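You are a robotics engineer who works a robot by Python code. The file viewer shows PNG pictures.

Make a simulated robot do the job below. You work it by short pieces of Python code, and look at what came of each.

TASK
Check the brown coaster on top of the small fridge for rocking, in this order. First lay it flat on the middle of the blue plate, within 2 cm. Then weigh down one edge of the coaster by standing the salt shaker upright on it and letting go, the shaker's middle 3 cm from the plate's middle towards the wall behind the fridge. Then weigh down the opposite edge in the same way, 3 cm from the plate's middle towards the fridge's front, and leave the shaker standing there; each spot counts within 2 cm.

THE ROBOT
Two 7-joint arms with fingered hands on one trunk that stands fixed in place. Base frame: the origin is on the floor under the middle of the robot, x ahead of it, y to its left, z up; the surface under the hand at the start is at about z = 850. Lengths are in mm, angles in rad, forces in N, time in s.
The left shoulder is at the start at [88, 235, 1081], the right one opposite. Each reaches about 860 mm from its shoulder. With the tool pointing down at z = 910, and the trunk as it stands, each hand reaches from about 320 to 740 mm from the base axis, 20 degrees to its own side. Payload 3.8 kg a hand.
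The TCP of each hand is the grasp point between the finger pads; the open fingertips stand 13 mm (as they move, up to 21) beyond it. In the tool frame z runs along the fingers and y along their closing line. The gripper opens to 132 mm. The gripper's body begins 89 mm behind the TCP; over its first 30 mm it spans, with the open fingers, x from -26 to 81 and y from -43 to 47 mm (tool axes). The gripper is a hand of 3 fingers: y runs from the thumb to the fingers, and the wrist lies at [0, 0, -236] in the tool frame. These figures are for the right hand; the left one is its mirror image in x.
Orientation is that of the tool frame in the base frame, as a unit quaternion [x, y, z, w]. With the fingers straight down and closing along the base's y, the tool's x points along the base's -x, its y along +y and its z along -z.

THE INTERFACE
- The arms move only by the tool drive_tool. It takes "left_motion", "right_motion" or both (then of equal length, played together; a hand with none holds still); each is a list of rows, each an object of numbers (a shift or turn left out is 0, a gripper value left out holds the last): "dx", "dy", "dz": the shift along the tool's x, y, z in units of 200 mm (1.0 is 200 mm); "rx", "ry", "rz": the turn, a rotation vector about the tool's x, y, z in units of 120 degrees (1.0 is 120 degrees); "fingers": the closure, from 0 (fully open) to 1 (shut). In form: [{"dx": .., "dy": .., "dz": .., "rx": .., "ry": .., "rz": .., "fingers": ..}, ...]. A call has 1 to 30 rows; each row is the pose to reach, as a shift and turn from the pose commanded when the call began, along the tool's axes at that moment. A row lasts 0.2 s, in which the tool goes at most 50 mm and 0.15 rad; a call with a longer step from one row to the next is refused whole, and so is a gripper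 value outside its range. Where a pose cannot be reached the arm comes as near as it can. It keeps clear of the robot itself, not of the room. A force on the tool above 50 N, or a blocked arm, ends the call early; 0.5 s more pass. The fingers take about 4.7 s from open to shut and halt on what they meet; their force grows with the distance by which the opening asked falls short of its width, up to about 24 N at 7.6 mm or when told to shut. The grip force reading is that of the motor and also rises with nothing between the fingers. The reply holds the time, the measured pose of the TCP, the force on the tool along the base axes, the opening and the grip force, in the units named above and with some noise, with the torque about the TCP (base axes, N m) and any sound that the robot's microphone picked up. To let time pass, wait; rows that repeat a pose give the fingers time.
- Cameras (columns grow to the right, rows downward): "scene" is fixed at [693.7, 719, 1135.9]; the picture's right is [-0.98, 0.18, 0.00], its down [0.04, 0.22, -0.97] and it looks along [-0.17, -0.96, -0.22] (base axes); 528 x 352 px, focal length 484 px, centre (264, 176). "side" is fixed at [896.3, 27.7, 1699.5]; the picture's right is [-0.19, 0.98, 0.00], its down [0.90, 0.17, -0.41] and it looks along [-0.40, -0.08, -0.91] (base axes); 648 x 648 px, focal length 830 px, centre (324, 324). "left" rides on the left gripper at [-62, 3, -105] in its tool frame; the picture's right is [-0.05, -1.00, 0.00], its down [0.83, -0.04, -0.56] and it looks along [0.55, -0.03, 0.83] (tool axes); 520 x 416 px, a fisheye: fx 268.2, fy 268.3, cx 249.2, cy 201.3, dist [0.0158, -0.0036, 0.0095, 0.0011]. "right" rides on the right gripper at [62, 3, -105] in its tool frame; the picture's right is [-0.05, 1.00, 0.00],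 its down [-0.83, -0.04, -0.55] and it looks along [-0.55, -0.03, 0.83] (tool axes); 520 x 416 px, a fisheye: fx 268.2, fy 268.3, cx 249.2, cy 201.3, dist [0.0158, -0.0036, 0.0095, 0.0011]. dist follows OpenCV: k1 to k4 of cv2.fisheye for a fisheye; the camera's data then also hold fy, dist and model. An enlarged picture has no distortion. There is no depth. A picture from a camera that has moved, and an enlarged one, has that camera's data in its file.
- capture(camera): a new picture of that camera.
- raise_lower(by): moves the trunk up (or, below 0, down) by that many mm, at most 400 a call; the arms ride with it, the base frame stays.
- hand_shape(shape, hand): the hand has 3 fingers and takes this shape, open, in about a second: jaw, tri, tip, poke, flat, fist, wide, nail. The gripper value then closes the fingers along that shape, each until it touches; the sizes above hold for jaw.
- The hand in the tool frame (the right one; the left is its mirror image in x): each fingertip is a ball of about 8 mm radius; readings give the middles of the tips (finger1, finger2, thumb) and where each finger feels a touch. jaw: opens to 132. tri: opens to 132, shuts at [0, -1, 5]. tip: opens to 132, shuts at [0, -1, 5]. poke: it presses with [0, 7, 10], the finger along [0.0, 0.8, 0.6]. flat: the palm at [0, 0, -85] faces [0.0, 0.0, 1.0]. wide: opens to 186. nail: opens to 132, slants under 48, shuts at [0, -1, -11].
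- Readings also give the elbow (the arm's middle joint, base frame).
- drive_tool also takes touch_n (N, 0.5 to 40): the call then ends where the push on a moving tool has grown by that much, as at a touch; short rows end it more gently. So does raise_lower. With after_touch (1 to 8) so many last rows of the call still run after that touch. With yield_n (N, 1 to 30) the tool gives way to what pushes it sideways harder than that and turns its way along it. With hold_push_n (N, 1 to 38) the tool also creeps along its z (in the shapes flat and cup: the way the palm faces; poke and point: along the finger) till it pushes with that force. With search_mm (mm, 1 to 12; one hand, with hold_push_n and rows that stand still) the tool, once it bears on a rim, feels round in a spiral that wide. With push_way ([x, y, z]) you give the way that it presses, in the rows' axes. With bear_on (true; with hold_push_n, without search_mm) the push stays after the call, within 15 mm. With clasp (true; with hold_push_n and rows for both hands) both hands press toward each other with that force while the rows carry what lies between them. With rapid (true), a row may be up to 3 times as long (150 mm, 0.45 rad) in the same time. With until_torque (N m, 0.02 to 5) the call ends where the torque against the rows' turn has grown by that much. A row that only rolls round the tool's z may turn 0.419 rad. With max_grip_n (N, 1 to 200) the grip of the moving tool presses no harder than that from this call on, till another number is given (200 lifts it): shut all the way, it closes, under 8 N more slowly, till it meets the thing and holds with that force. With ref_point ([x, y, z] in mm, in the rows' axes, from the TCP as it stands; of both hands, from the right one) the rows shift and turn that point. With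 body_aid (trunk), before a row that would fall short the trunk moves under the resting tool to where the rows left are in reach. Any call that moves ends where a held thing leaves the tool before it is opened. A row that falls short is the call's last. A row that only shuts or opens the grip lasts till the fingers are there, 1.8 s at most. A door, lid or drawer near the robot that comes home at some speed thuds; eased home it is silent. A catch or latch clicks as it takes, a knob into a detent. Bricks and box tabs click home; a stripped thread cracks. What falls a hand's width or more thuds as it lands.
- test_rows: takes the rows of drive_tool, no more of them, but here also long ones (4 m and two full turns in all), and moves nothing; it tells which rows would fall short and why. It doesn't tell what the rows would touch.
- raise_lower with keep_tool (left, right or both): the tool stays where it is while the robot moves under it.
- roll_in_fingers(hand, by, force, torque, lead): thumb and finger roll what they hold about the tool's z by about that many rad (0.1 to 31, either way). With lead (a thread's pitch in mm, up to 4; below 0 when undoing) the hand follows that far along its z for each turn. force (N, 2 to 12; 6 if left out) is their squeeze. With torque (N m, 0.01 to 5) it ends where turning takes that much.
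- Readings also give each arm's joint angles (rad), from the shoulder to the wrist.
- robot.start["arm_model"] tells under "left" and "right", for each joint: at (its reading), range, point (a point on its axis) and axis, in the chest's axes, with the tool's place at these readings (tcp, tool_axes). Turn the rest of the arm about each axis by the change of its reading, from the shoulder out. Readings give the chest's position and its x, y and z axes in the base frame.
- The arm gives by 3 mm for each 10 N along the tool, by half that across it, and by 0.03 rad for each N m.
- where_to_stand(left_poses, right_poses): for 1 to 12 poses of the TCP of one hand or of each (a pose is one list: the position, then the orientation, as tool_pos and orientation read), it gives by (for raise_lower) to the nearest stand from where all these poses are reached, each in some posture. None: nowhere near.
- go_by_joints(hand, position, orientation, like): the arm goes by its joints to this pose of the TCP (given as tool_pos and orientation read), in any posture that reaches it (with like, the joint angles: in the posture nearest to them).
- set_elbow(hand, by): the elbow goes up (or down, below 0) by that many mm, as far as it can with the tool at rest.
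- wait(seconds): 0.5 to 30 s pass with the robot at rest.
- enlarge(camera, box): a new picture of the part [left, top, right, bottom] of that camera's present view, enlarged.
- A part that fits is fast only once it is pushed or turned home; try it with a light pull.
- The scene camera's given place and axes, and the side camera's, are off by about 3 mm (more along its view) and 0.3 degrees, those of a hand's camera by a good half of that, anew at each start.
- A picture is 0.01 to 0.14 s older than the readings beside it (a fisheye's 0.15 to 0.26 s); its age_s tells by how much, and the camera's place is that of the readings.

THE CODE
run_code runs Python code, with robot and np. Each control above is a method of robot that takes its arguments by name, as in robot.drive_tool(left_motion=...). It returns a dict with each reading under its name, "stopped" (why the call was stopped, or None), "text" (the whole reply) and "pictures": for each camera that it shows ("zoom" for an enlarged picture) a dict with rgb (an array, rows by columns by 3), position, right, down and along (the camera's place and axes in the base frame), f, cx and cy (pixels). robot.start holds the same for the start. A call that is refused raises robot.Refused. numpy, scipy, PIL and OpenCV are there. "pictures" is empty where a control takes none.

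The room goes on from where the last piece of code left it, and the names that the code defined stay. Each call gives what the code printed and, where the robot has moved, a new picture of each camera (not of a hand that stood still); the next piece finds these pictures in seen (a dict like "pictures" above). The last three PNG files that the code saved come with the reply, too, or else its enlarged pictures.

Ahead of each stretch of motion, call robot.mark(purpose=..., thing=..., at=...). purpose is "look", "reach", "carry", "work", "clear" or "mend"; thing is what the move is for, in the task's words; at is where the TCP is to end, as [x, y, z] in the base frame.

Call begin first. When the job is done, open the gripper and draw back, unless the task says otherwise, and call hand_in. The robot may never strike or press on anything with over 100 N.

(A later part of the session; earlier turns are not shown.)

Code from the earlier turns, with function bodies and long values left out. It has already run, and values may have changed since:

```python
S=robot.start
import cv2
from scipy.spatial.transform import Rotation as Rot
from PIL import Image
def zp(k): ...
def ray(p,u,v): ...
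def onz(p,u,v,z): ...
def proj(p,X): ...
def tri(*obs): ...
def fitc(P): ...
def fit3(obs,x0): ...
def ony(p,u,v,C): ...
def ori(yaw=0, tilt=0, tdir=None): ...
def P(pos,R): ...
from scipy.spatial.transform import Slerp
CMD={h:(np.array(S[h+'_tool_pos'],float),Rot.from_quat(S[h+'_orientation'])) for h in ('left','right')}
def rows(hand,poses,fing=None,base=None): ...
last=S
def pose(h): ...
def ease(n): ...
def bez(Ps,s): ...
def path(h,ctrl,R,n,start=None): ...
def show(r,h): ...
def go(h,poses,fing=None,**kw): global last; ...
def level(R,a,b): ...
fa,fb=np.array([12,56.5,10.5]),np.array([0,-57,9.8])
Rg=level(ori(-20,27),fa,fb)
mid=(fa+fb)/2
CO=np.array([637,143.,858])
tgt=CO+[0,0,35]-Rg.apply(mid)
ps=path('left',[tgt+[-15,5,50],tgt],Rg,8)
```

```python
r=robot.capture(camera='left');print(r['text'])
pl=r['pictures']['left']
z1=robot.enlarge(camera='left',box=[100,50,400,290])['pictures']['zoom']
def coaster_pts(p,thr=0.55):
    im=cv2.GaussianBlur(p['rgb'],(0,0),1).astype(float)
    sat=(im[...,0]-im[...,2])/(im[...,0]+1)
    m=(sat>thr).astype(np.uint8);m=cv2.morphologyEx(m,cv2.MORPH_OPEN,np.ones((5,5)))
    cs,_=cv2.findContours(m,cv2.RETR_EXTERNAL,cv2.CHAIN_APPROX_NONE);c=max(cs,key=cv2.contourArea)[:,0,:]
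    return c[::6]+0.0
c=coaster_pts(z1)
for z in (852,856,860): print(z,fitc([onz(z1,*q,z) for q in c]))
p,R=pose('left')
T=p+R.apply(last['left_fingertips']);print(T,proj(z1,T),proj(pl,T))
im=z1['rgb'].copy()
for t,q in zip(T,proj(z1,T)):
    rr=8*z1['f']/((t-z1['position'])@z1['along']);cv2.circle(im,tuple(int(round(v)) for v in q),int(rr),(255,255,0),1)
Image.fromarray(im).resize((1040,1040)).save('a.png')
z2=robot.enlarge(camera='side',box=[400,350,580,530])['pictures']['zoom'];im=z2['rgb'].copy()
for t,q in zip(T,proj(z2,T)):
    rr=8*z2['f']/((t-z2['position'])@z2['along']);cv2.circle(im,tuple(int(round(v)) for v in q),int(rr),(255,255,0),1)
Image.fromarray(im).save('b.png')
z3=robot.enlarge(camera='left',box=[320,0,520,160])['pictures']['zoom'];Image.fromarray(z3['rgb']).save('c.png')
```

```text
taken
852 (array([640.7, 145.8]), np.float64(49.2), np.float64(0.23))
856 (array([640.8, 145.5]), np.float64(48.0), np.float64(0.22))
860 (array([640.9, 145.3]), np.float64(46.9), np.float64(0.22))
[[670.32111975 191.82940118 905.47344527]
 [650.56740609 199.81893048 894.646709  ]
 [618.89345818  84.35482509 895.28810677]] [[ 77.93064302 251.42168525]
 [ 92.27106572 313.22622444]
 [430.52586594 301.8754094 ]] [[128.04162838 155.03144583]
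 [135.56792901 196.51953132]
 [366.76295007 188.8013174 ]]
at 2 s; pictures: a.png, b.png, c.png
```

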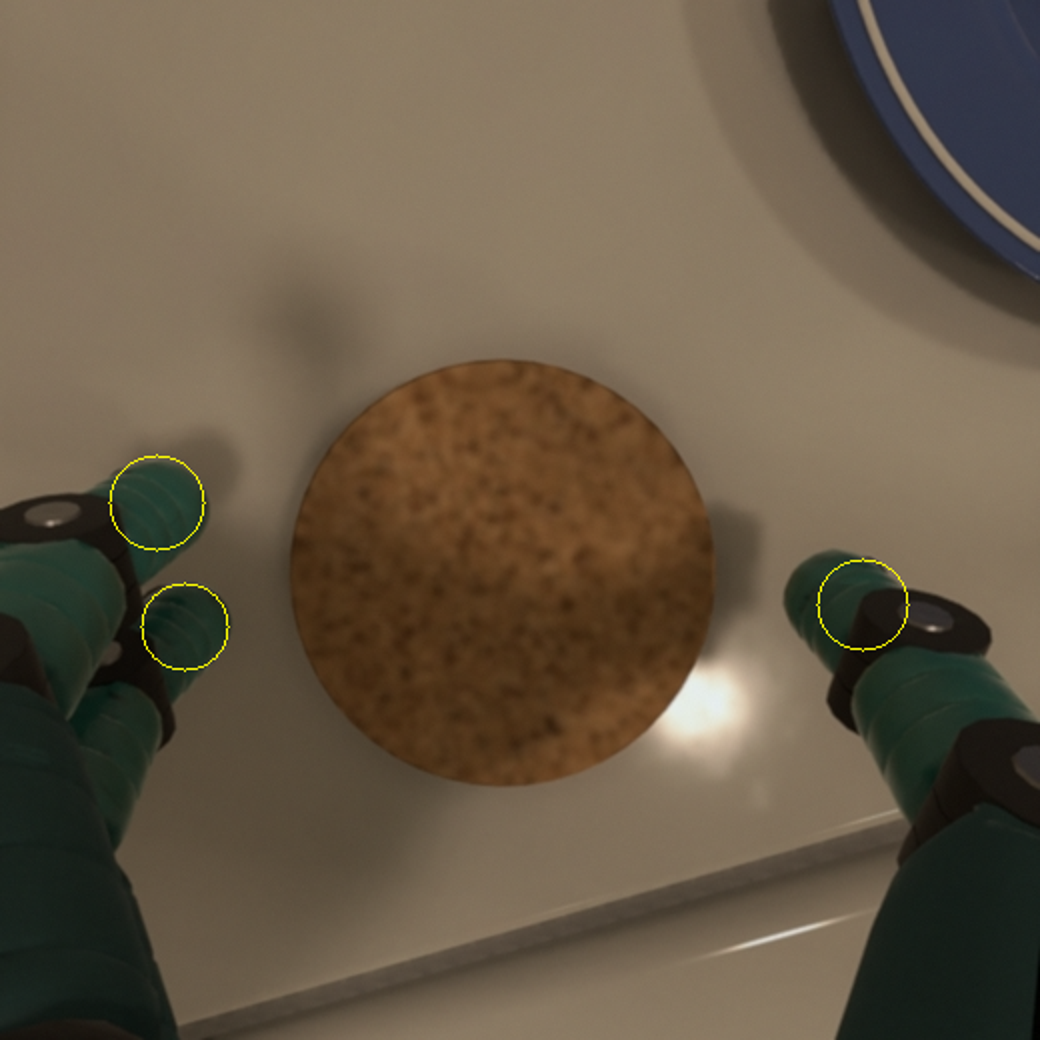

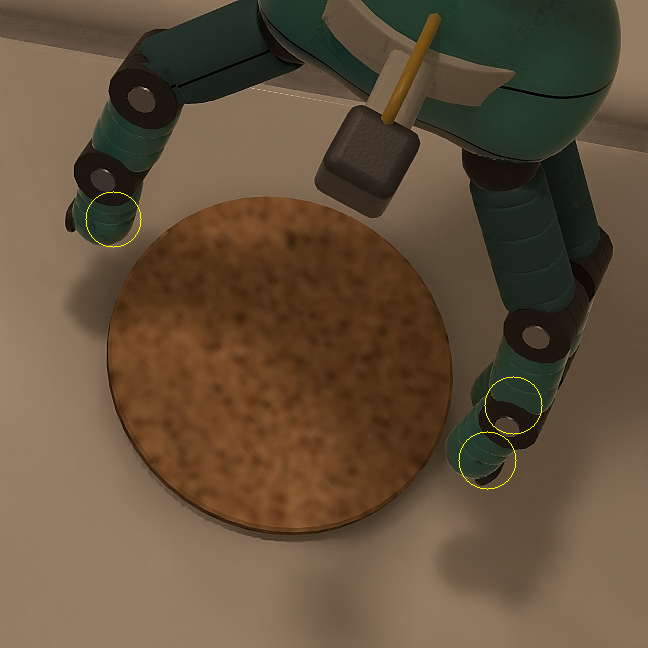

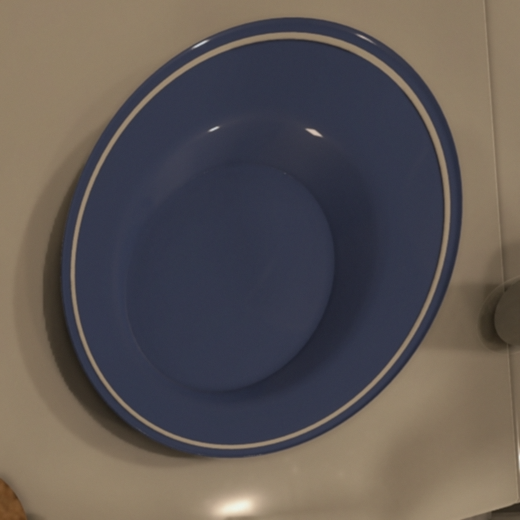

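```python
pl_l=[(295,35),(400,83),(448,200),(415,330),(330,413),(225,447),(125,405),(73,275),(110,143),(190,62)]
w_l=[(245,163),(310,195),(335,260),(300,350),(215,391),(145,355),(127,290)]
for z in (864,868,872): print(z,fitc([onz(z3,*q,z) for q in pl_l]))
for z in (848,852,856,860): print(z,fitc([onz(z3,*q,z) for q in w_l]))
fa,fb=np.array([12,57,7.4]),np.array([0,-56.6,6.4])
Rg=level(ori(-20,27),fa,fb); mid=(fa+fb)/2
CO=np.array([639.3,143.3,858])
G=CO-Rg.apply(mid);p0,r0=pose('left');print(G)
hs=[32,27,22,17,12,8,5.5,4,3,2,1,0,-1,-2,-3,-4]
ps=[]
for i,h in enumerate(hs):
    s=min(1,(i+1)/4);ps.append((np.r_[p0[:2]*(1-s)+G[:2]*s,G[2]+h],Rg))
robot.mark(purpose='reach',thing='brown coaster',at=[float(v) for v in G])
r=go('left',ps,0.10,touch_n=2)
p,R=pose('left');print(p+R.apply(last['left_fingertips']))
```

```text
864 (array([734.8, -51.5]), np.float64(94.6), np.float64(0.69))
868 (array([732.5, -46.9]), np.float64(92.3), np.float64(0.68))
872 (array([730.3, -42.2]), np.float64(89.9), np.float64(0.66))
848 (array([735.2, -54.3]), np.float64(58.8), np.float64(0.44))
852 (array([733.2, -50. ]), np.float64(57.5), np.float64(0.43))
856 (array([731.1, -45.7]), np.float64(56.2), np.float64(0.42))
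860 (array([729.1, -41.4]), np.float64(54.9), np.float64(0.41))
[641.18559575 141.87973947 866.83614105]
stopped stopped in row 15 (left hand): the force on the tool changed by as much as was asked; the commanded pose now lies on the row's line, as far along as the tool got clock 5.6
  clock: 5.6
  left_tool_pos: [642.6, 140.9, 867.0]
  left_orientation: [0.176, 0.956, -0.012, 0.234]
  left_ft_force: [-0.3, 0.4, 0.8]
  left_wrist_torque: [-0.04, 0.03, -0.01]
  left_finger_gap: 117.6
  left_finger_force: 0.0
  left_shape: jaw
  left_fingertips: [[-11.7, 66.6, 4.7], [11.8, 67.0, 4.8], [0.1, -68.9, 3.7]]
  left_touch: [-, -, [5.0, -76.9, 12.5]]
  left_joint angles: [1.763, 1.049, -1.162, 1.693, -1.941, 1.267, -0.846]
  left_elbow: [357.3, 410.4, 1072.1]
  left joints allow a turn about the tool's z of: [2.269, -4.538]
  trunk travel left (down, up): [-377.0, 104.0]
  chest position: [40.7, -1.0, 1075.6]
  chest axes: [[0.8946, 0.0, -0.4469], [0.0, 1.0, 0.0], [0.4469, 0.0, 0.8946]]
  stopped in row 15 (left hand): the force on the tool changed by as much as was asked; the commanded pose now lies on the row's line, as far along as the tool got
[[677.16685977 198.98676591 872.05962761]
 [657.87822511 207.12885022 861.37903606]
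 [620.58018708  75.93251051 859.56608122]]
at 6 s; pictures: scene, left, side
```

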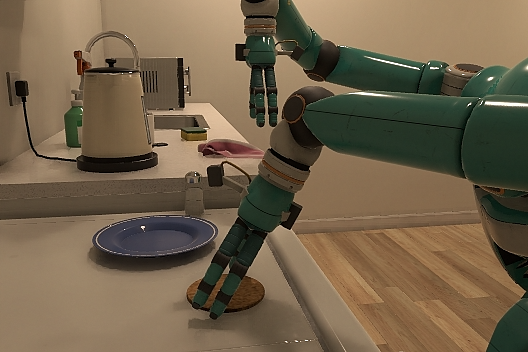

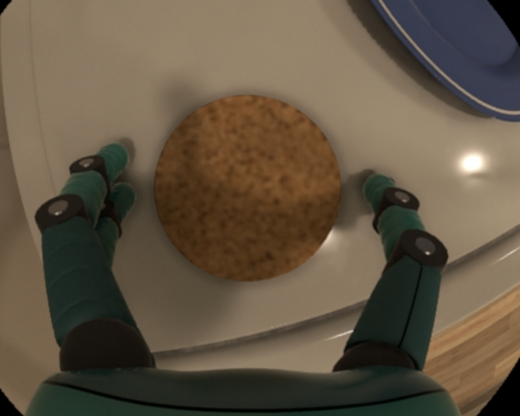

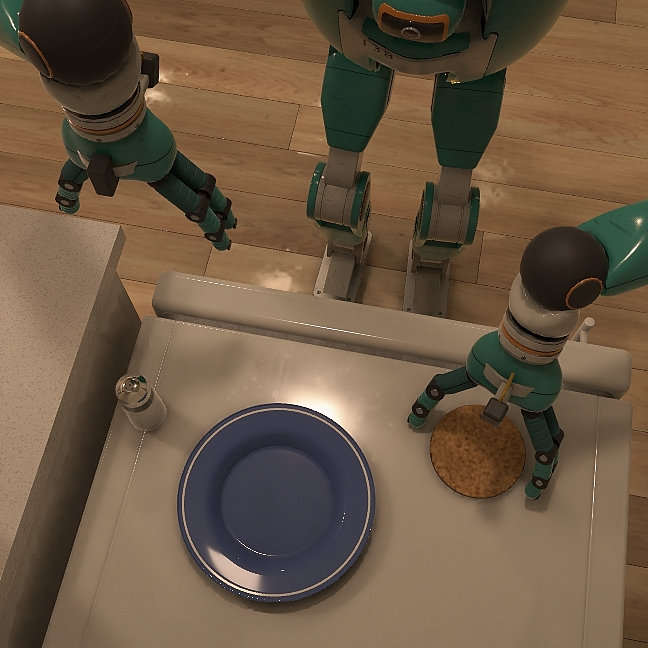

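```python
print(p+R.apply([5.0,-76.9,12.5]))
z1=robot.enlarge(camera='left',box=[90,60,410,316])['pictures']['zoom']
z2=robot.enlarge(camera='scene',box=[180,265,270,325])['pictures']['zoom']
z3=robot.enlarge(camera='side',box=[395,365,575,545])['pictures']['zoom']
c=coaster_pts(z1)
for z in (852,856,860): print(z,fitc([onz(z1,*q,z) for q in c]))
```

```text
[617.68373254  69.12529956 849.0436086 ]
852 (array([639.4, 145. ]), np.float64(49.2), np.float64(0.16))
856 (array([639.7, 144.7]), np.float64(47.7), np.float64(0.15))
860 (array([639.9, 144.4]), np.float64(46.3), np.float64(0.15))
at 6 s; pictures: 119_zoom.png, 120_zoom.png, 121_zoom.png
```

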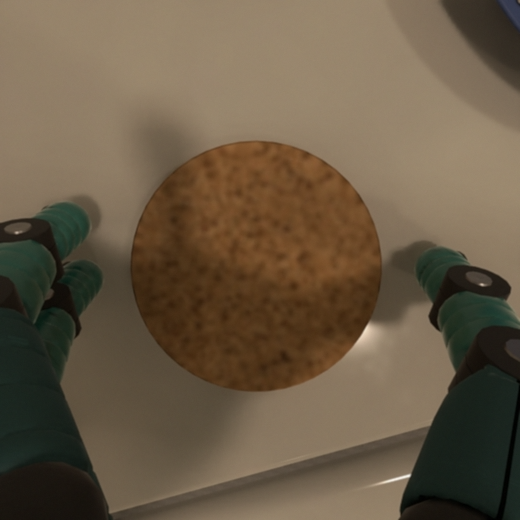

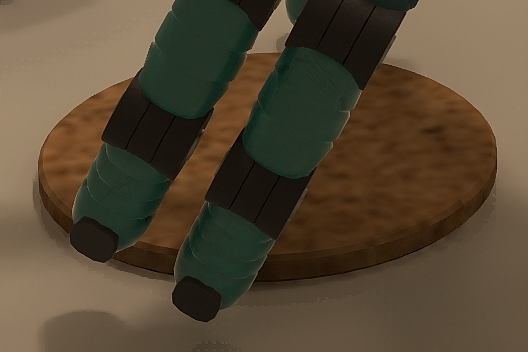

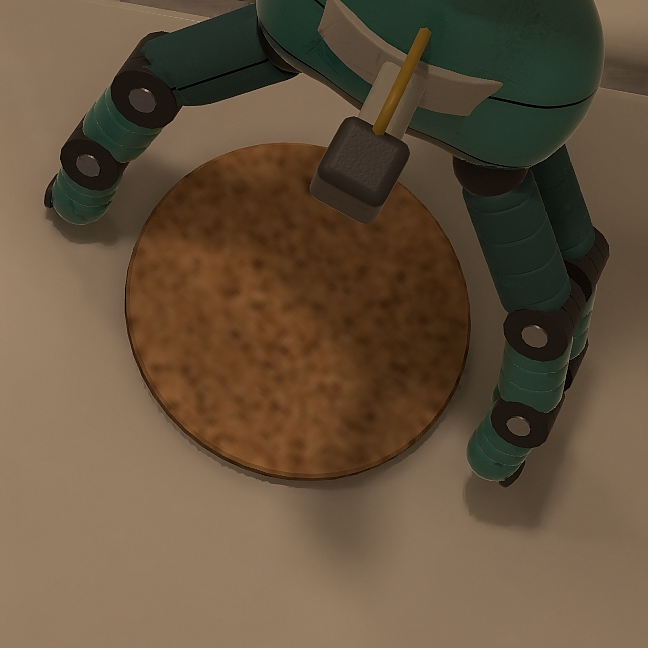

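```python
p,R=pose('left')
r=go('left',[(p,R)],[0.33],max_grip_n=5)
p,R=pose('left');print(p+R.apply(last['left_fingertips']))
print(last.get('left_touch'))
z1=robot.enlarge(camera='left',box=[90,60,410,316])['pictures']['zoom']
z2=robot.enlarge(camera='scene',box=[180,265,270,325])['pictures']['zoom']
z3=robot.enlarge(camera='side',box=[395,365,575,545])['pictures']['zoom']
```

```text
stopped None clock 6.9
  clock: 6.9
  left_tool_pos: [641.2, 143.1, 868.9]
  left_orientation: [0.176, 0.956, -0.012, 0.236]
  left_ft_force: [0.7, -0.4, 2.7]
  left_mean force: [-0.33, -0.31, 1.47]
  left_wrist_torque: [0.11, 0.02, -0.04]
  left_finger_gap: 83.5
  left_finger_force: 2.4
  left_shape: jaw
  left_fingertips: [[-12.2, 44.5, 5.6], [11.6, 49.2, 5.7], [0.3, -55.7, 5.1]]
  left_touch: [-, [14.3, 47.2, 11.4], [1.6, -49.8, 9.5]]
  left_joint angles: [1.765, 1.049, -1.162, 1.695, -1.943, 1.269, -0.845]
  left_elbow: [363.4, 406.4, 1071.9]
  left joints allow a turn about the tool's z of: [2.269, -4.538]
  trunk travel left (down, up): [-377.0, 104.0]
  chest position: [40.6, -1.0, 1075.7]
  chest axes: [[0.8947, 0.0, -0.4467], [0.0, 1.0, 0.0], [0.4467, 0.0, 0.8947]]
[[669.00354613 180.2058452  872.15101124]
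 [650.97771916 192.47120885 861.51285273]
 [624.1851104   90.42306745 860.88599293]]
[None, [14.3, 47.2, 11.4], [1.6, -49.8, 9.5]]
at 7 s; pictures: scene, left, side, 123_zoom.png, 124_zoom.png, 125_zoom.png
```

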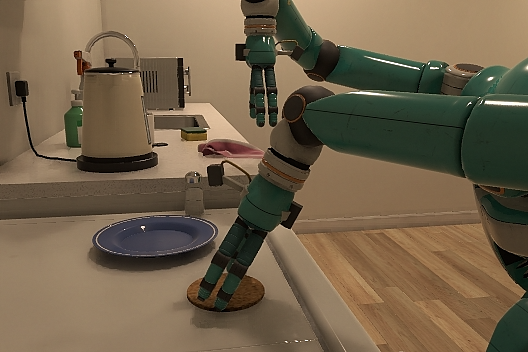

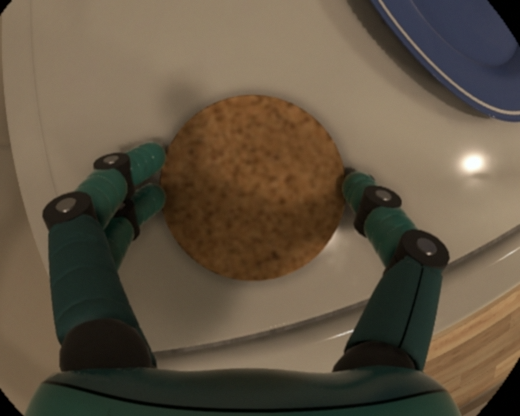

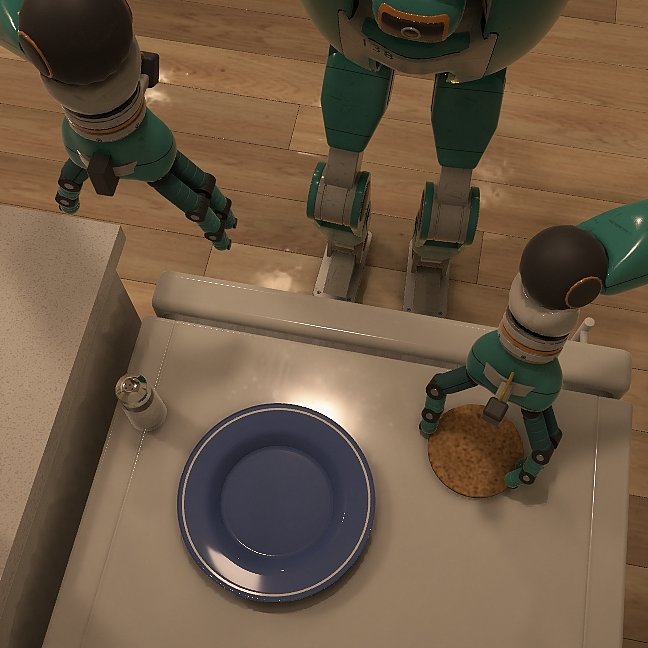

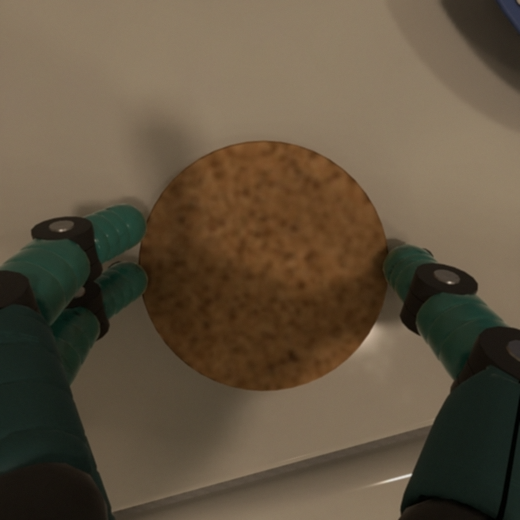

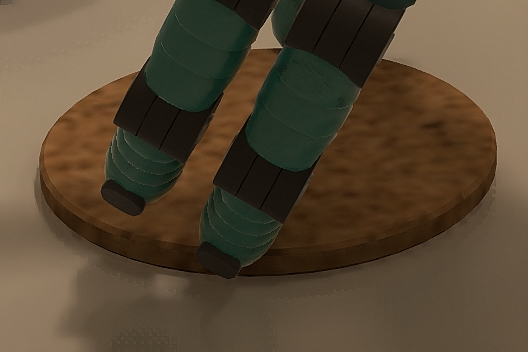

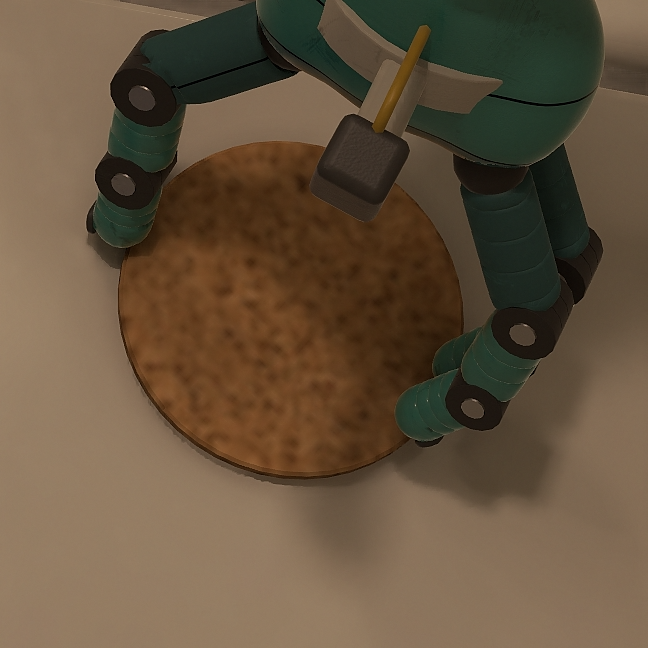

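```python
def tips(h):
    p,R=pose(h);print('tips',(p+R.apply(last[h+'_fingertips'])).round(1).tolist())
    t=last.get(h+'_touch')
    if t: print('touch',[None if q is None else (p+R.apply(q)).round(1).tolist() for q in t])
p,R=pose('left')
r=go('left',[(p,R)],[0.44],max_grip_n=8)
tips('left')
z1=robot.enlarge(camera='left',box=[90,60,410,316])['pictures']['zoom']
z2=robot.enlarge(camera='scene',box=[180,265,270,325])['pictures']['zoom']
z3=robot.enlarge(camera='side',box=[395,365,575,545])['pictures']['zoom']
```

```text
stopped None clock 7.6
  clock: 7.6
  left_tool_pos: [641.4, 143.3, 869.7]
  left_orientation: [0.176, 0.956, -0.012, 0.236]
  left_ft_force: [1.3, 0.5, 4.6]
  left_mean force: [-0.05, 0.34, 3.61]
  left_wrist_torque: [-0.1, 0.04, 0.04]
  left_finger_gap: 73.9
  left_finger_force: 6.5
  left_shape: jaw
  left_fingertips: [[-12.3, 39.3, 4.8], [11.8, 46.6, 4.8], [-0.7, -49.1, 4.1]]
  left_touch: [-, [14.0, 45.6, 12.7], [3.1, -50.5, 11.3]]
  left_joint angles: [1.766, 1.049, -1.162, 1.695, -1.941, 1.269, -0.846]
  left_elbow: [361.1, 409.1, 1075.7]
  left joints allow a turn about the tool's z of: [2.269, -4.538]
  trunk travel left (down, up): [-377.0, 104.0]
  chest position: [40.5, -1.0, 1075.7]
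  chest axes: [[0.8947, 0.0, -0.4467], [0.0, 1.0, 0.0], [0.4467, 0.0, 0.8947]]
tips [[667.2, 175.6, 873.4], [649.7, 190.4, 862.9], [627.0, 96.6, 863.4]]
touch [None, [651.1, 189.3, 854.8], [626.6, 95.8, 855.2]]
at 8 s; pictures: scene, left, side, 128_zoom.png, 129_zoom.png, 130_zoom.png
```

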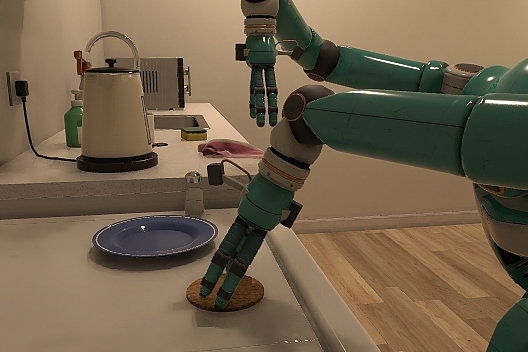

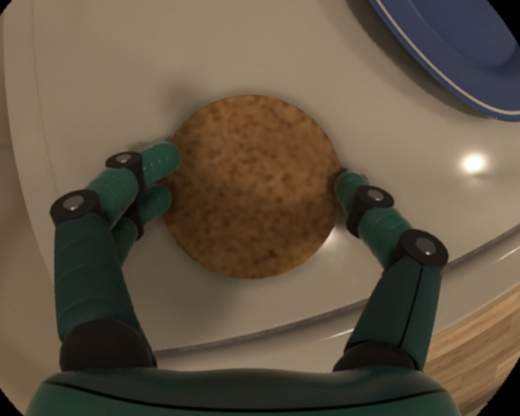

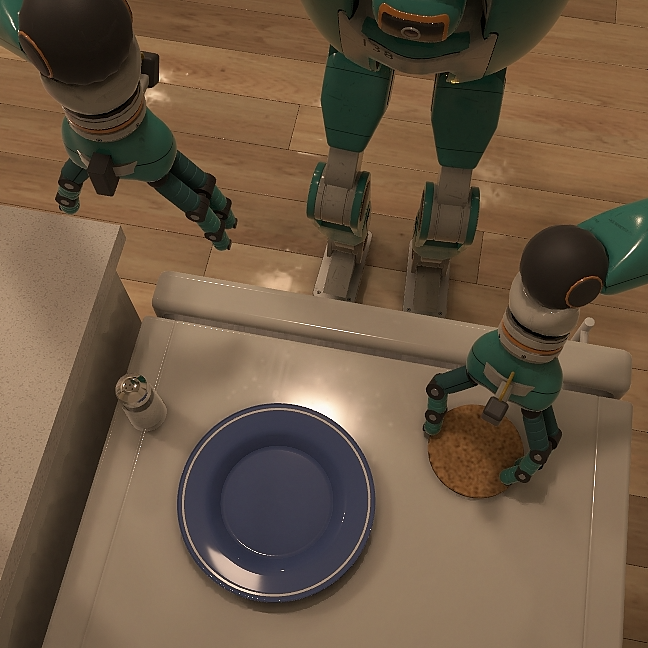

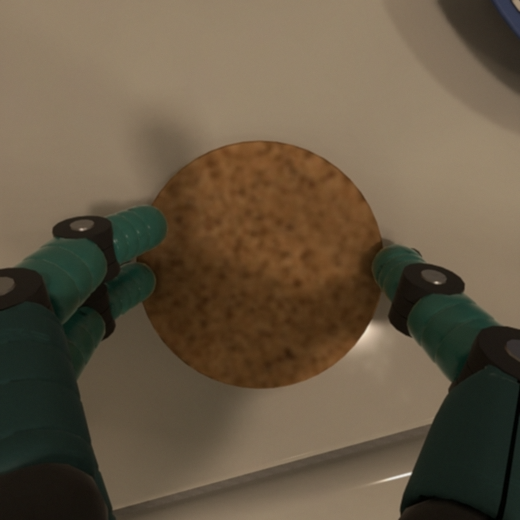

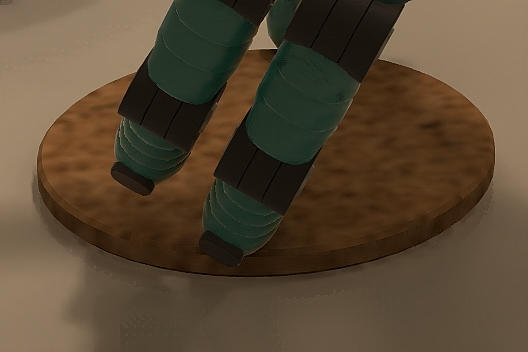

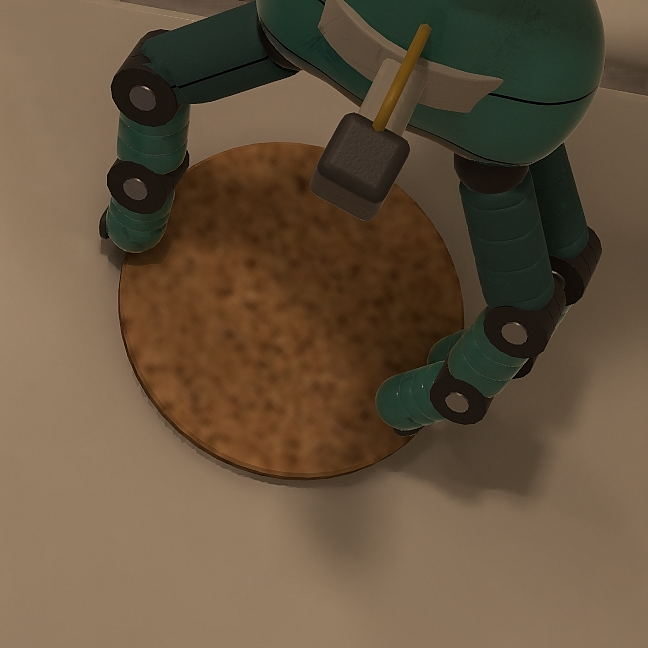

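```python
z1=robot.enlarge(camera='side',box=[405,400,465,460])['pictures']['zoom']
z2=robot.enlarge(camera='scene',box=[200,288,245,318])['pictures']['zoom']
z3=robot.enlarge(camera='right',box=[430,130,520,220])['pictures']['zoom']
for n,z in zip('abc',(z1,z2,z3)):
    Image.fromarray((255*(z['rgb']/255.)**0.55).astype(np.uint8)).save(n+'.png')
```

```text
at 8 s; pictures: a.png, b.png, c.png
```

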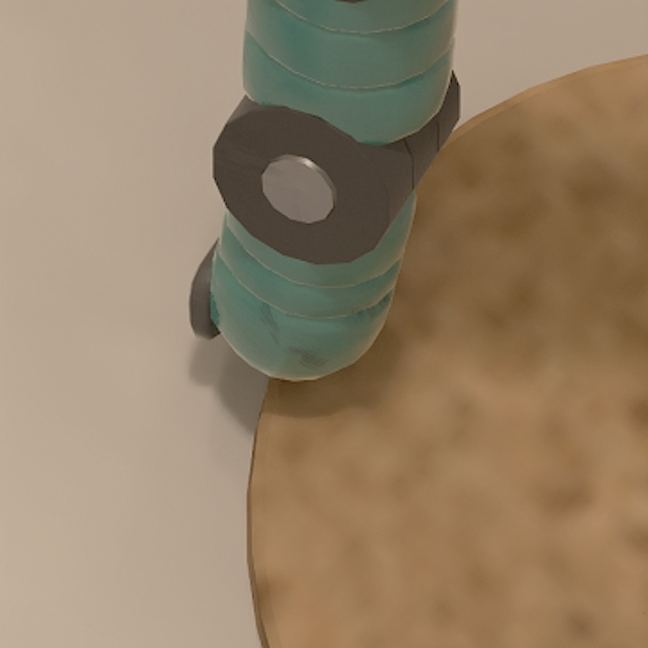

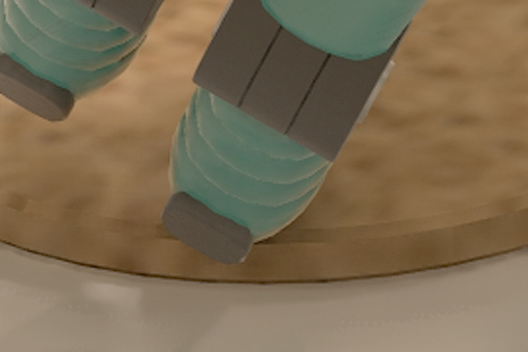

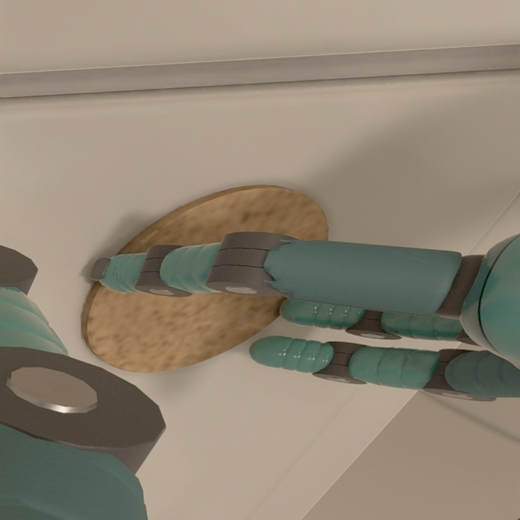

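```python
def look3():
    z1=robot.enlarge(camera='side',box=[405,400,465,460])['pictures']['zoom']
    z2=robot.enlarge(camera='scene',box=[180,268,270,328])['pictures']['zoom']
    z3=robot.enlarge(camera='left',box=[90,60,410,316])['pictures']['zoom']
    for n,z in zip('abc',(z1,z2,z3)):
        Image.fromarray((255*(z['rgb']/255.)**0.6).astype(np.uint8)).save(n+'.png')
p,R=pose('left')
r=go('left',[(p,R)],[0.54],max_grip_n=12)
tips('left');look3()
```

```text
stopped None clock 8.3
  clock: 8.3
  left_tool_pos: [641.2, 142.8, 869.8]
  left_orientation: [0.177, 0.955, -0.014, 0.236]
  left_ft_force: [-0.4, 0.0, 3.8]
  left_mean force: [-0.33, 0.53, 4.61]
  left_wrist_torque: [-0.03, 0.02, -0.02]
  left_finger_gap: 69.6
  left_finger_force: 12.0
  left_shape: jaw
  left_fingertips: [[-12.1, 33.8, 4.1], [12.3, 45.1, 4.8], [0.3, -47.0, 4.0]]
  left_touch: [-, [13.1, 46.0, 12.6], [2.6, -51.0, 11.7]]
  left_joint angles: [1.766, 1.049, -1.161, 1.695, -1.939, 1.269, -0.846]
  left_elbow: [359.0, 409.4, 1074.9]
  left joints allow a turn about the tool's z of: [2.269, -4.538]
  trunk travel left (down, up): [-377.0, 104.0]
  chest position: [40.5, -1.1, 1075.6]
  chest axes: [[0.8947, 0.0, -0.4466], [0.0, 1.0, 0.0001], [0.4466, -0.0001, 0.8947]]
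tips [[664.7, 170.0, 873.6], [648.7, 188.6, 862.5], [626.5, 98.4, 863.4]]
touch [None, [651.9, 188.9, 855.3], [626.7, 94.6, 855.3]]
at 8 s; pictures: scene, left, side, a.png, b.png, c.png
```

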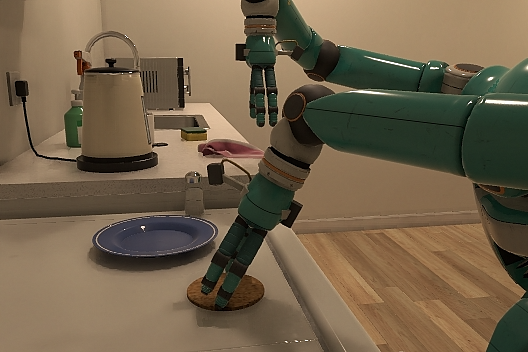

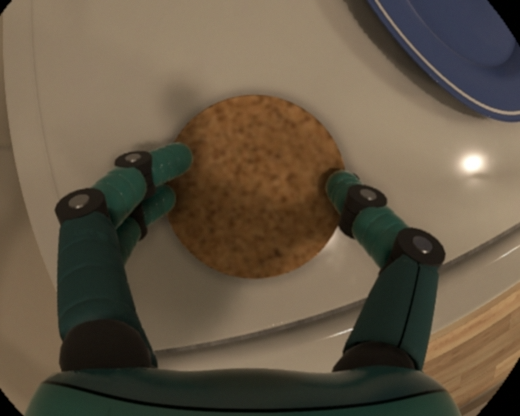

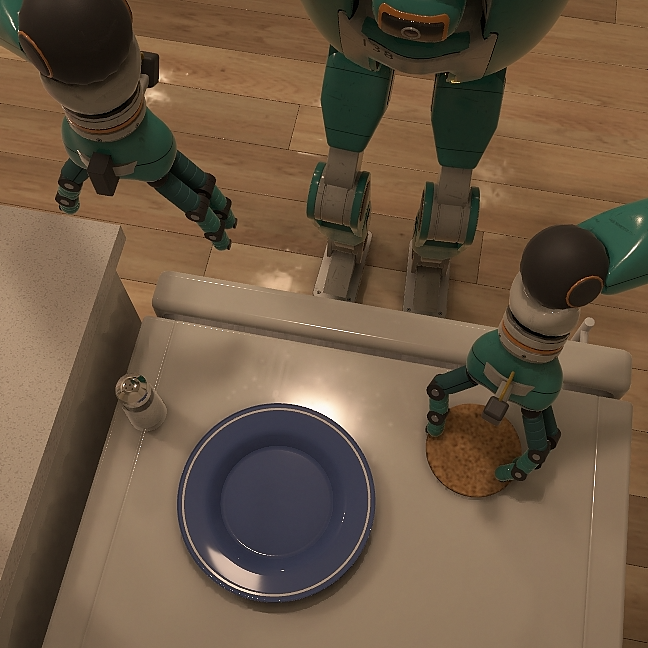

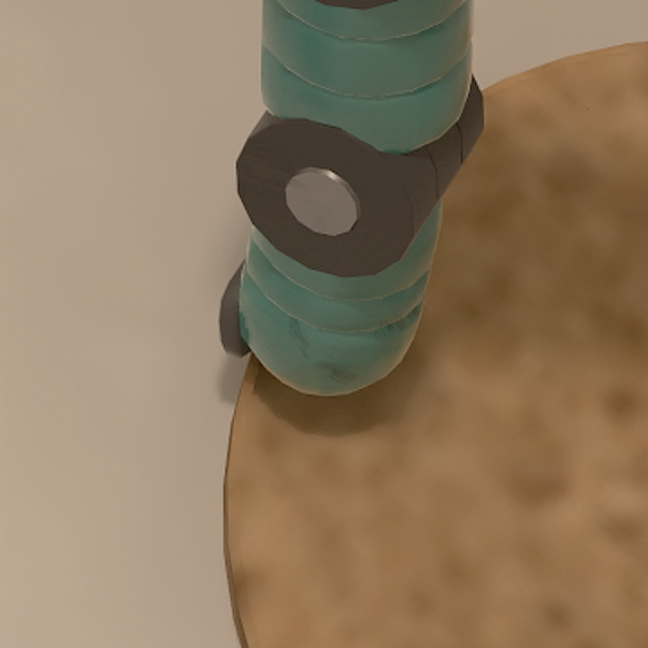

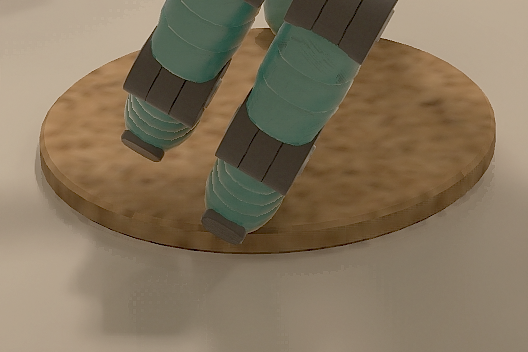

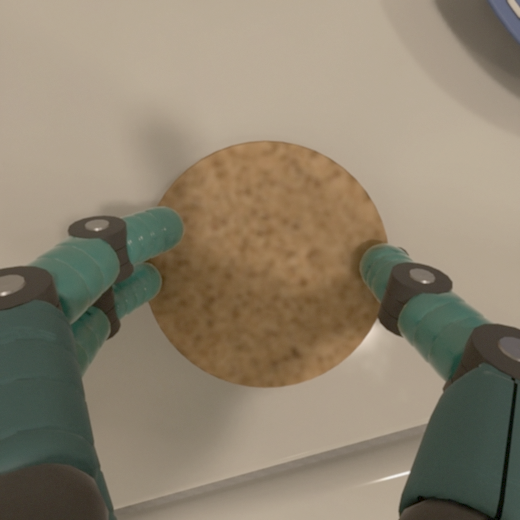

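```python
p,R=pose('left');Pg,Rgr=p.copy(),R
robot.mark(purpose='carry',thing='brown coaster',at=[733.,-50.,878.])
r=go('left',[(p+[0,0,h],R) for h in (3,8,15)])
tips('left');look3()
```

```text
stopped None clock 9.3
  clock: 9.3
  left_tool_pos: [640.1, 142.8, 882.0]
  left_orientation: [0.176, 0.956, -0.011, 0.234]
  left_ft_force: [0.2, 0.0, -0.3]
  left_wrist_torque: [0.01, 0.0, -0.01]
  left_finger_gap: 68.4
  left_finger_force: 11.9
  left_shape: jaw
  left_fingertips: [[-12.3, 32.3, 5.2], [12.0, 46.0, 4.9], [0.3, -47.0, 4.0]]
  left_touch: [-, [14.1, 47.4, 13.6], [2.6, -52.0, 12.1]]
  left_joint angles: [1.785, 1.056, -1.15, 1.696, -1.92, 1.292, -0.853]
  left_elbow: [360.3, 409.8, 1080.3]
  left joints allow a turn about the tool's z of: [2.094, -4.538]
  trunk travel left (down, up): [-377.0, 104.0]
  chest position: [40.8, -1.0, 1075.6]
  chest axes: [[0.8945, 0.0, -0.447], [0.0, 1.0, 0.0], [0.447, 0.0, 0.8945]]
tips [[663.6, 168.5, 884.9], [648.1, 189.4, 875.0], [625.6, 98.4, 875.4]]
touch [None, [650.6, 190.5, 866.4], [625.5, 93.6, 866.9]]
at 9 s; pictures: scene, left, side, a.png, b.png, c.png
```

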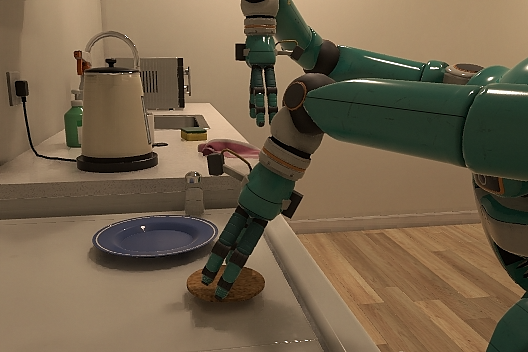

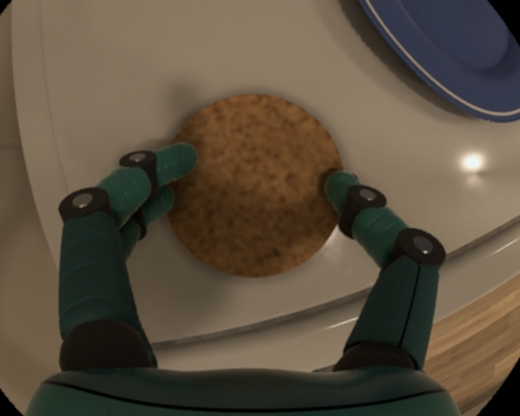

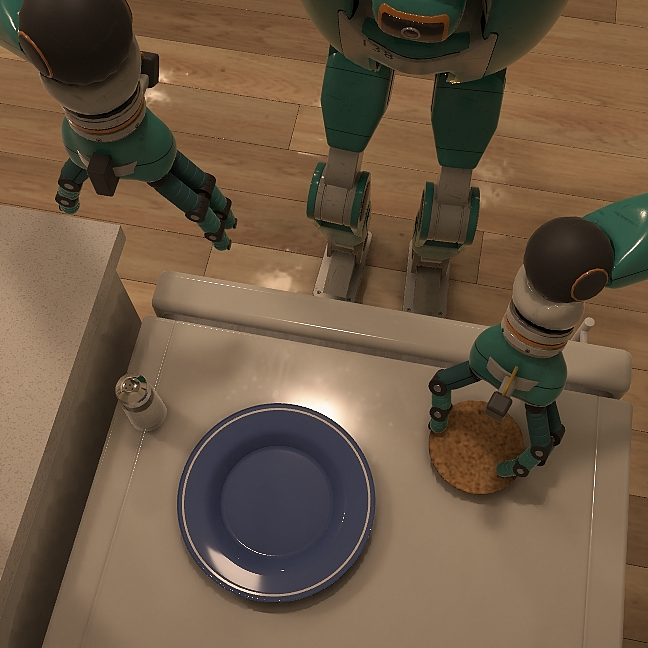

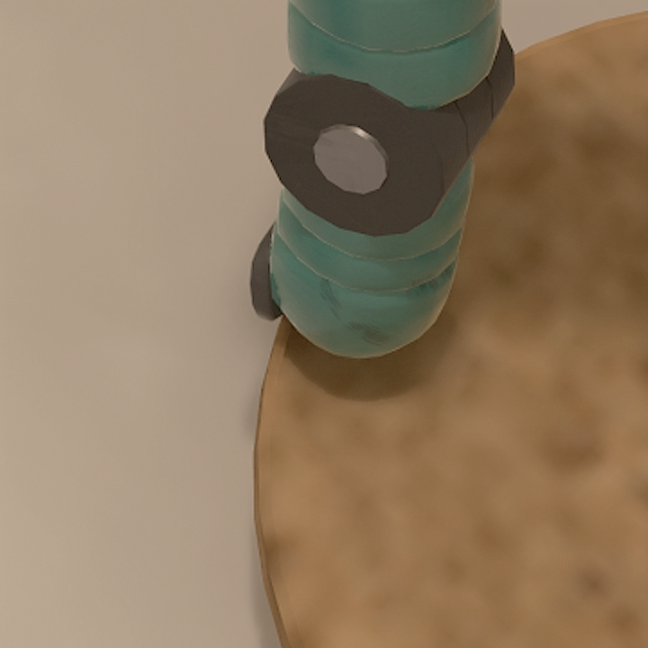

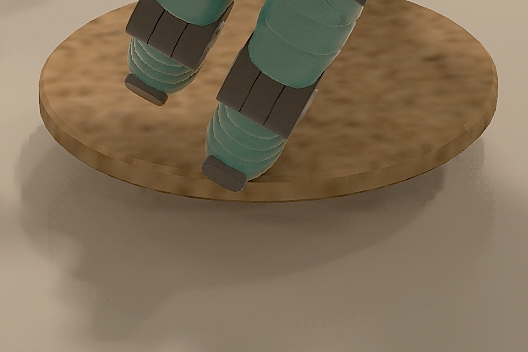

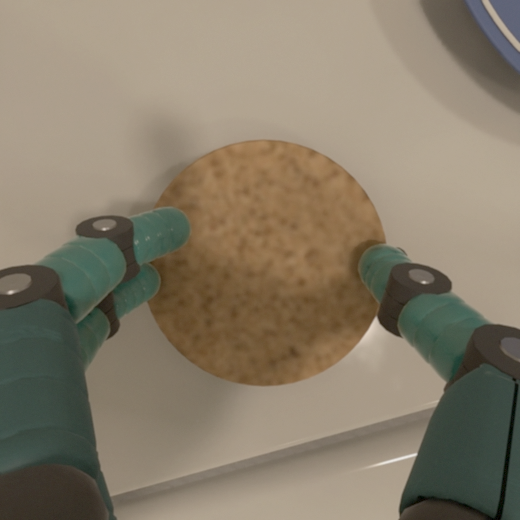

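```python
p,R=pose('left')
PL=np.array([731.5,-49.5])
tgt=np.r_[PL+[2,0.8],892]
ps=path('left',[p+[5,-10,42],tgt+[-12,25,42],tgt],R,11)
for q,_ in ps: print(q.round(0), round(np.linalg.norm(q[:2]-tgt[:2])), round(q[2]-20.5))
t=robot.test_rows(left_motion=rows('left',ps,None,pose('left')))['text'];print(t)
if t.startswith('every'):
    r=go('left',ps);tips('left')
    z1=robot.enlarge(camera='side',box=[160,385,400,625])['pictures']['zoom']
    z2=robot.enlarge(camera='scene',box=[80,185,230,285])['pictures']['zoom']
    z3=robot.enlarge(camera='left',box=[60,10,450,370])['pictures']['zoom']
```

```text
[640. 142. 885.] 212 864
[643. 138. 891.] 207 871
[648. 126. 901.] 194 880
[659. 103. 910.] 169 890
[675.  71. 917.] 133 896
[693.  34. 919.] 92 898
[710.  -0. 916.] 54 896
[722. -25. 909.] 26 889
[729. -40. 901.] 9 881
[733. -47. 894.] 2 874
[734. -49. 892.] 0 872
every row is in reach
left fingertips at the last pose, as now bent (base frame): [[759.0, -23.0, 896.0], [744.0, -2.0, 886.0], [722.0, -93.0, 887.0]]
stopped None clock 12.1
  clock: 12.1
  left_tool_pos: [735.8, -48.4, 893.2]
  left_orientation: [0.176, 0.956, -0.011, 0.234]
  left_ft_force: [-0.3, 0.1, 0.0]
  left_wrist_torque: [0.01, 0.02, 0.03]
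  left_finger_gap: 68.4
  left_finger_force: 12.4
  left_shape: jaw
  left_fingertips: [[-12.3, 32.3, 5.2], [12.0, 46.0, 4.9], [0.3, -47.0, 4.0]]
  left_touch: [-, [14.1, 47.3, 13.6], [3.0, -50.6, 12.4]]
  left_joint angles: [2.04, 0.328, -1.199, 0.705, -1.92, 1.243, -1.091]
  left_elbow: [406.1, 172.5, 1085.8]
  left joints allow a turn about the tool's z of: [1.92, -4.189]
  trunk travel left (down, up): [-377.0, 104.0]
  chest position: [40.8, -1.0, 1075.6]
  chest axes: [[0.8945, 0.0, -0.447], [0.0, 1.0, 0.0], [0.447, 0.0, 0.8945]]
tips [[759.3, -22.7, 896.1], [743.8, -1.8, 886.2], [721.3, -92.8, 886.6]]
touch [None, [746.3, -0.8, 877.6], [721.5, -96.1, 877.7]]
at 12 s; pictures: scene, left, side, 147_zoom.png, 148_zoom.png, 149_zoom.png
```

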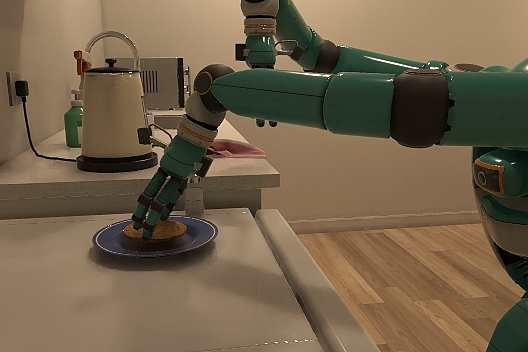

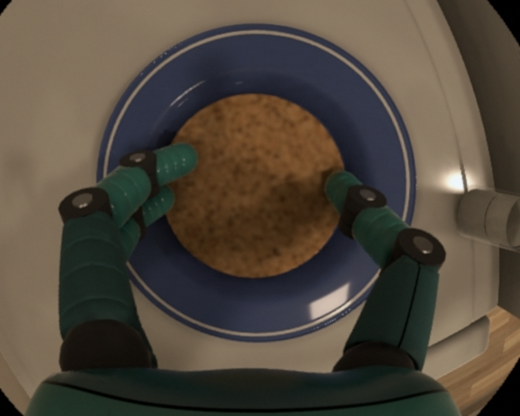

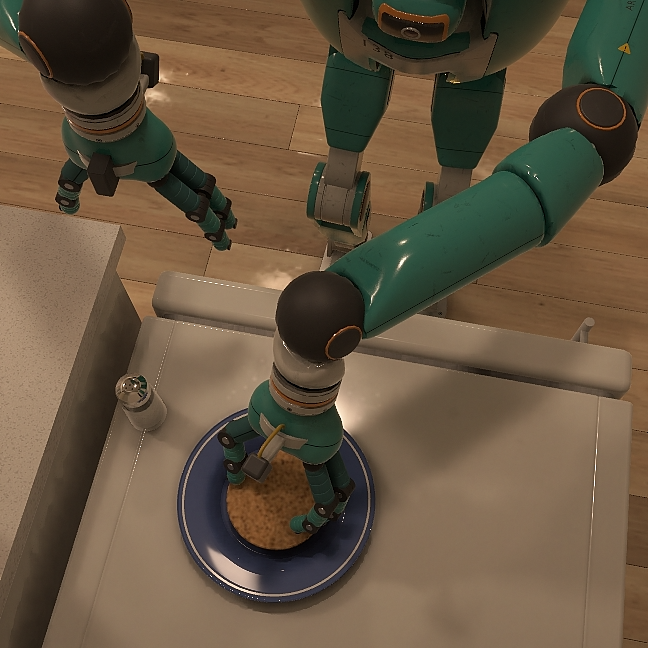

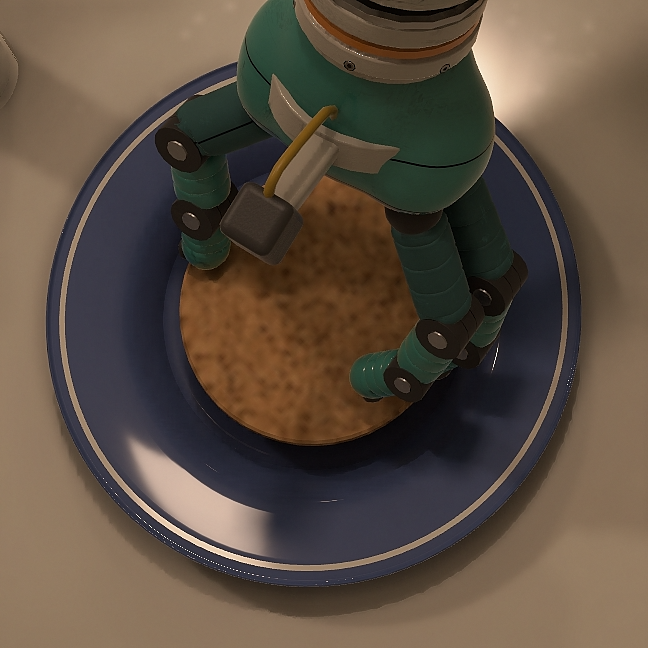

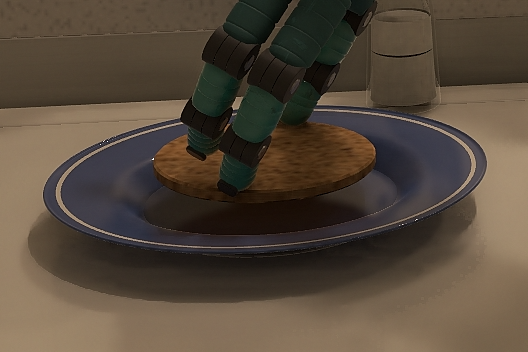

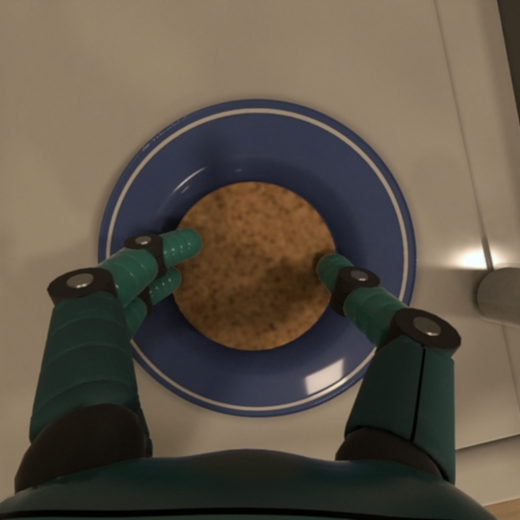

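```python
ring=[(255,111),(150,155),(109,250),(170,380),(260,409),(350,378),(406,260),(365,157)]
c=coaster_pts(z3);c=c[(c[:,1]<215)|(c[:,1]>320)]
a=fitc([onz(z3,*q,874) for q in c]);b=fitc([onz(z3,*q,867) for q in ring]);print(a,b)
d=b[0]-a[0];print(d)
assert np.linalg.norm(d)<5
p,R=pose('left')
zs=[889,885,882,880.5,879.3,878.1,876.9,875.7,874.5,873.3,872.1,871,870]
ps=[(np.r_[p[:2]+d*min(1,(i+1)/2),z],R) for i,z in enumerate(zs)]
r=go('left',ps,touch_n=2);tips('left')
def lookp(h):
    robot.enlarge(camera='side',box=[160,385,400,625])
    robot.enlarge(camera='scene',box=[80,185,230,285])
    robot.enlarge(camera=h,box=[90,40,420,350])
lookp('left')
```

```text
(array([735. , -49.1]), np.float64(49.1), np.float64(0.18)) (array([732.8, -50.6]), np.float64(92.9), np.float64(0.42))
[-2.2 -1.5]
stopped stopped in row 10 (left hand): the force on the tool changed by as much as was asked; the commanded pose now lies on the row's line, as far along as the tool got clock 14.5
  clock: 14.5
  left_tool_pos: [733.3, -49.5, 876.7]
  left_orientation: [0.177, 0.956, -0.013, 0.234]
  left_ft_force: [0.3, 0.0, 0.4]
  left_wrist_torque: [-0.02, -0.02, 0.0]
  left_finger_gap: 68.3
  left_finger_force: 11.8
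  left_shape: jaw
  left_fingertips: [[-12.3, 32.3, 5.2], [12.0, 46.0, 4.9], [0.3, -47.0, 4.0]]
  left_touch: [-, [14.4, 47.2, 14.1], [2.6, -50.5, 13.2]]
  left_joint angles: [2.014, 0.332, -1.211, 0.733, -1.932, 1.222, -1.065]
  left_elbow: [406.1, 173.4, 1077.2]
  left joints allow a turn about the tool's z of: [1.92, -4.189]
  trunk travel left (down, up): [-377.0, 104.0]
  chest position: [40.8, -1.0, 1075.6]
  chest axes: [[0.8946, 0.0, -0.447], [0.0, 1.0, 0.0], [0.447, 0.0, 0.8946]]
  stopped in row 10 (left hand): the force on the tool changed by as much as was asked; the commanded pose now lies on the row's line, as far along as the tool got
tips [[756.9, -23.9, 879.5], [741.4, -2.9, 869.6], [718.6, -93.9, 870.3]]
touch [None, [743.9, -2.0, 860.4], [719.6, -97.4, 860.8]]
at 14 s; pictures: scene, left, side, 152_zoom.png, 153_zoom.png, 154_zoom.png
```

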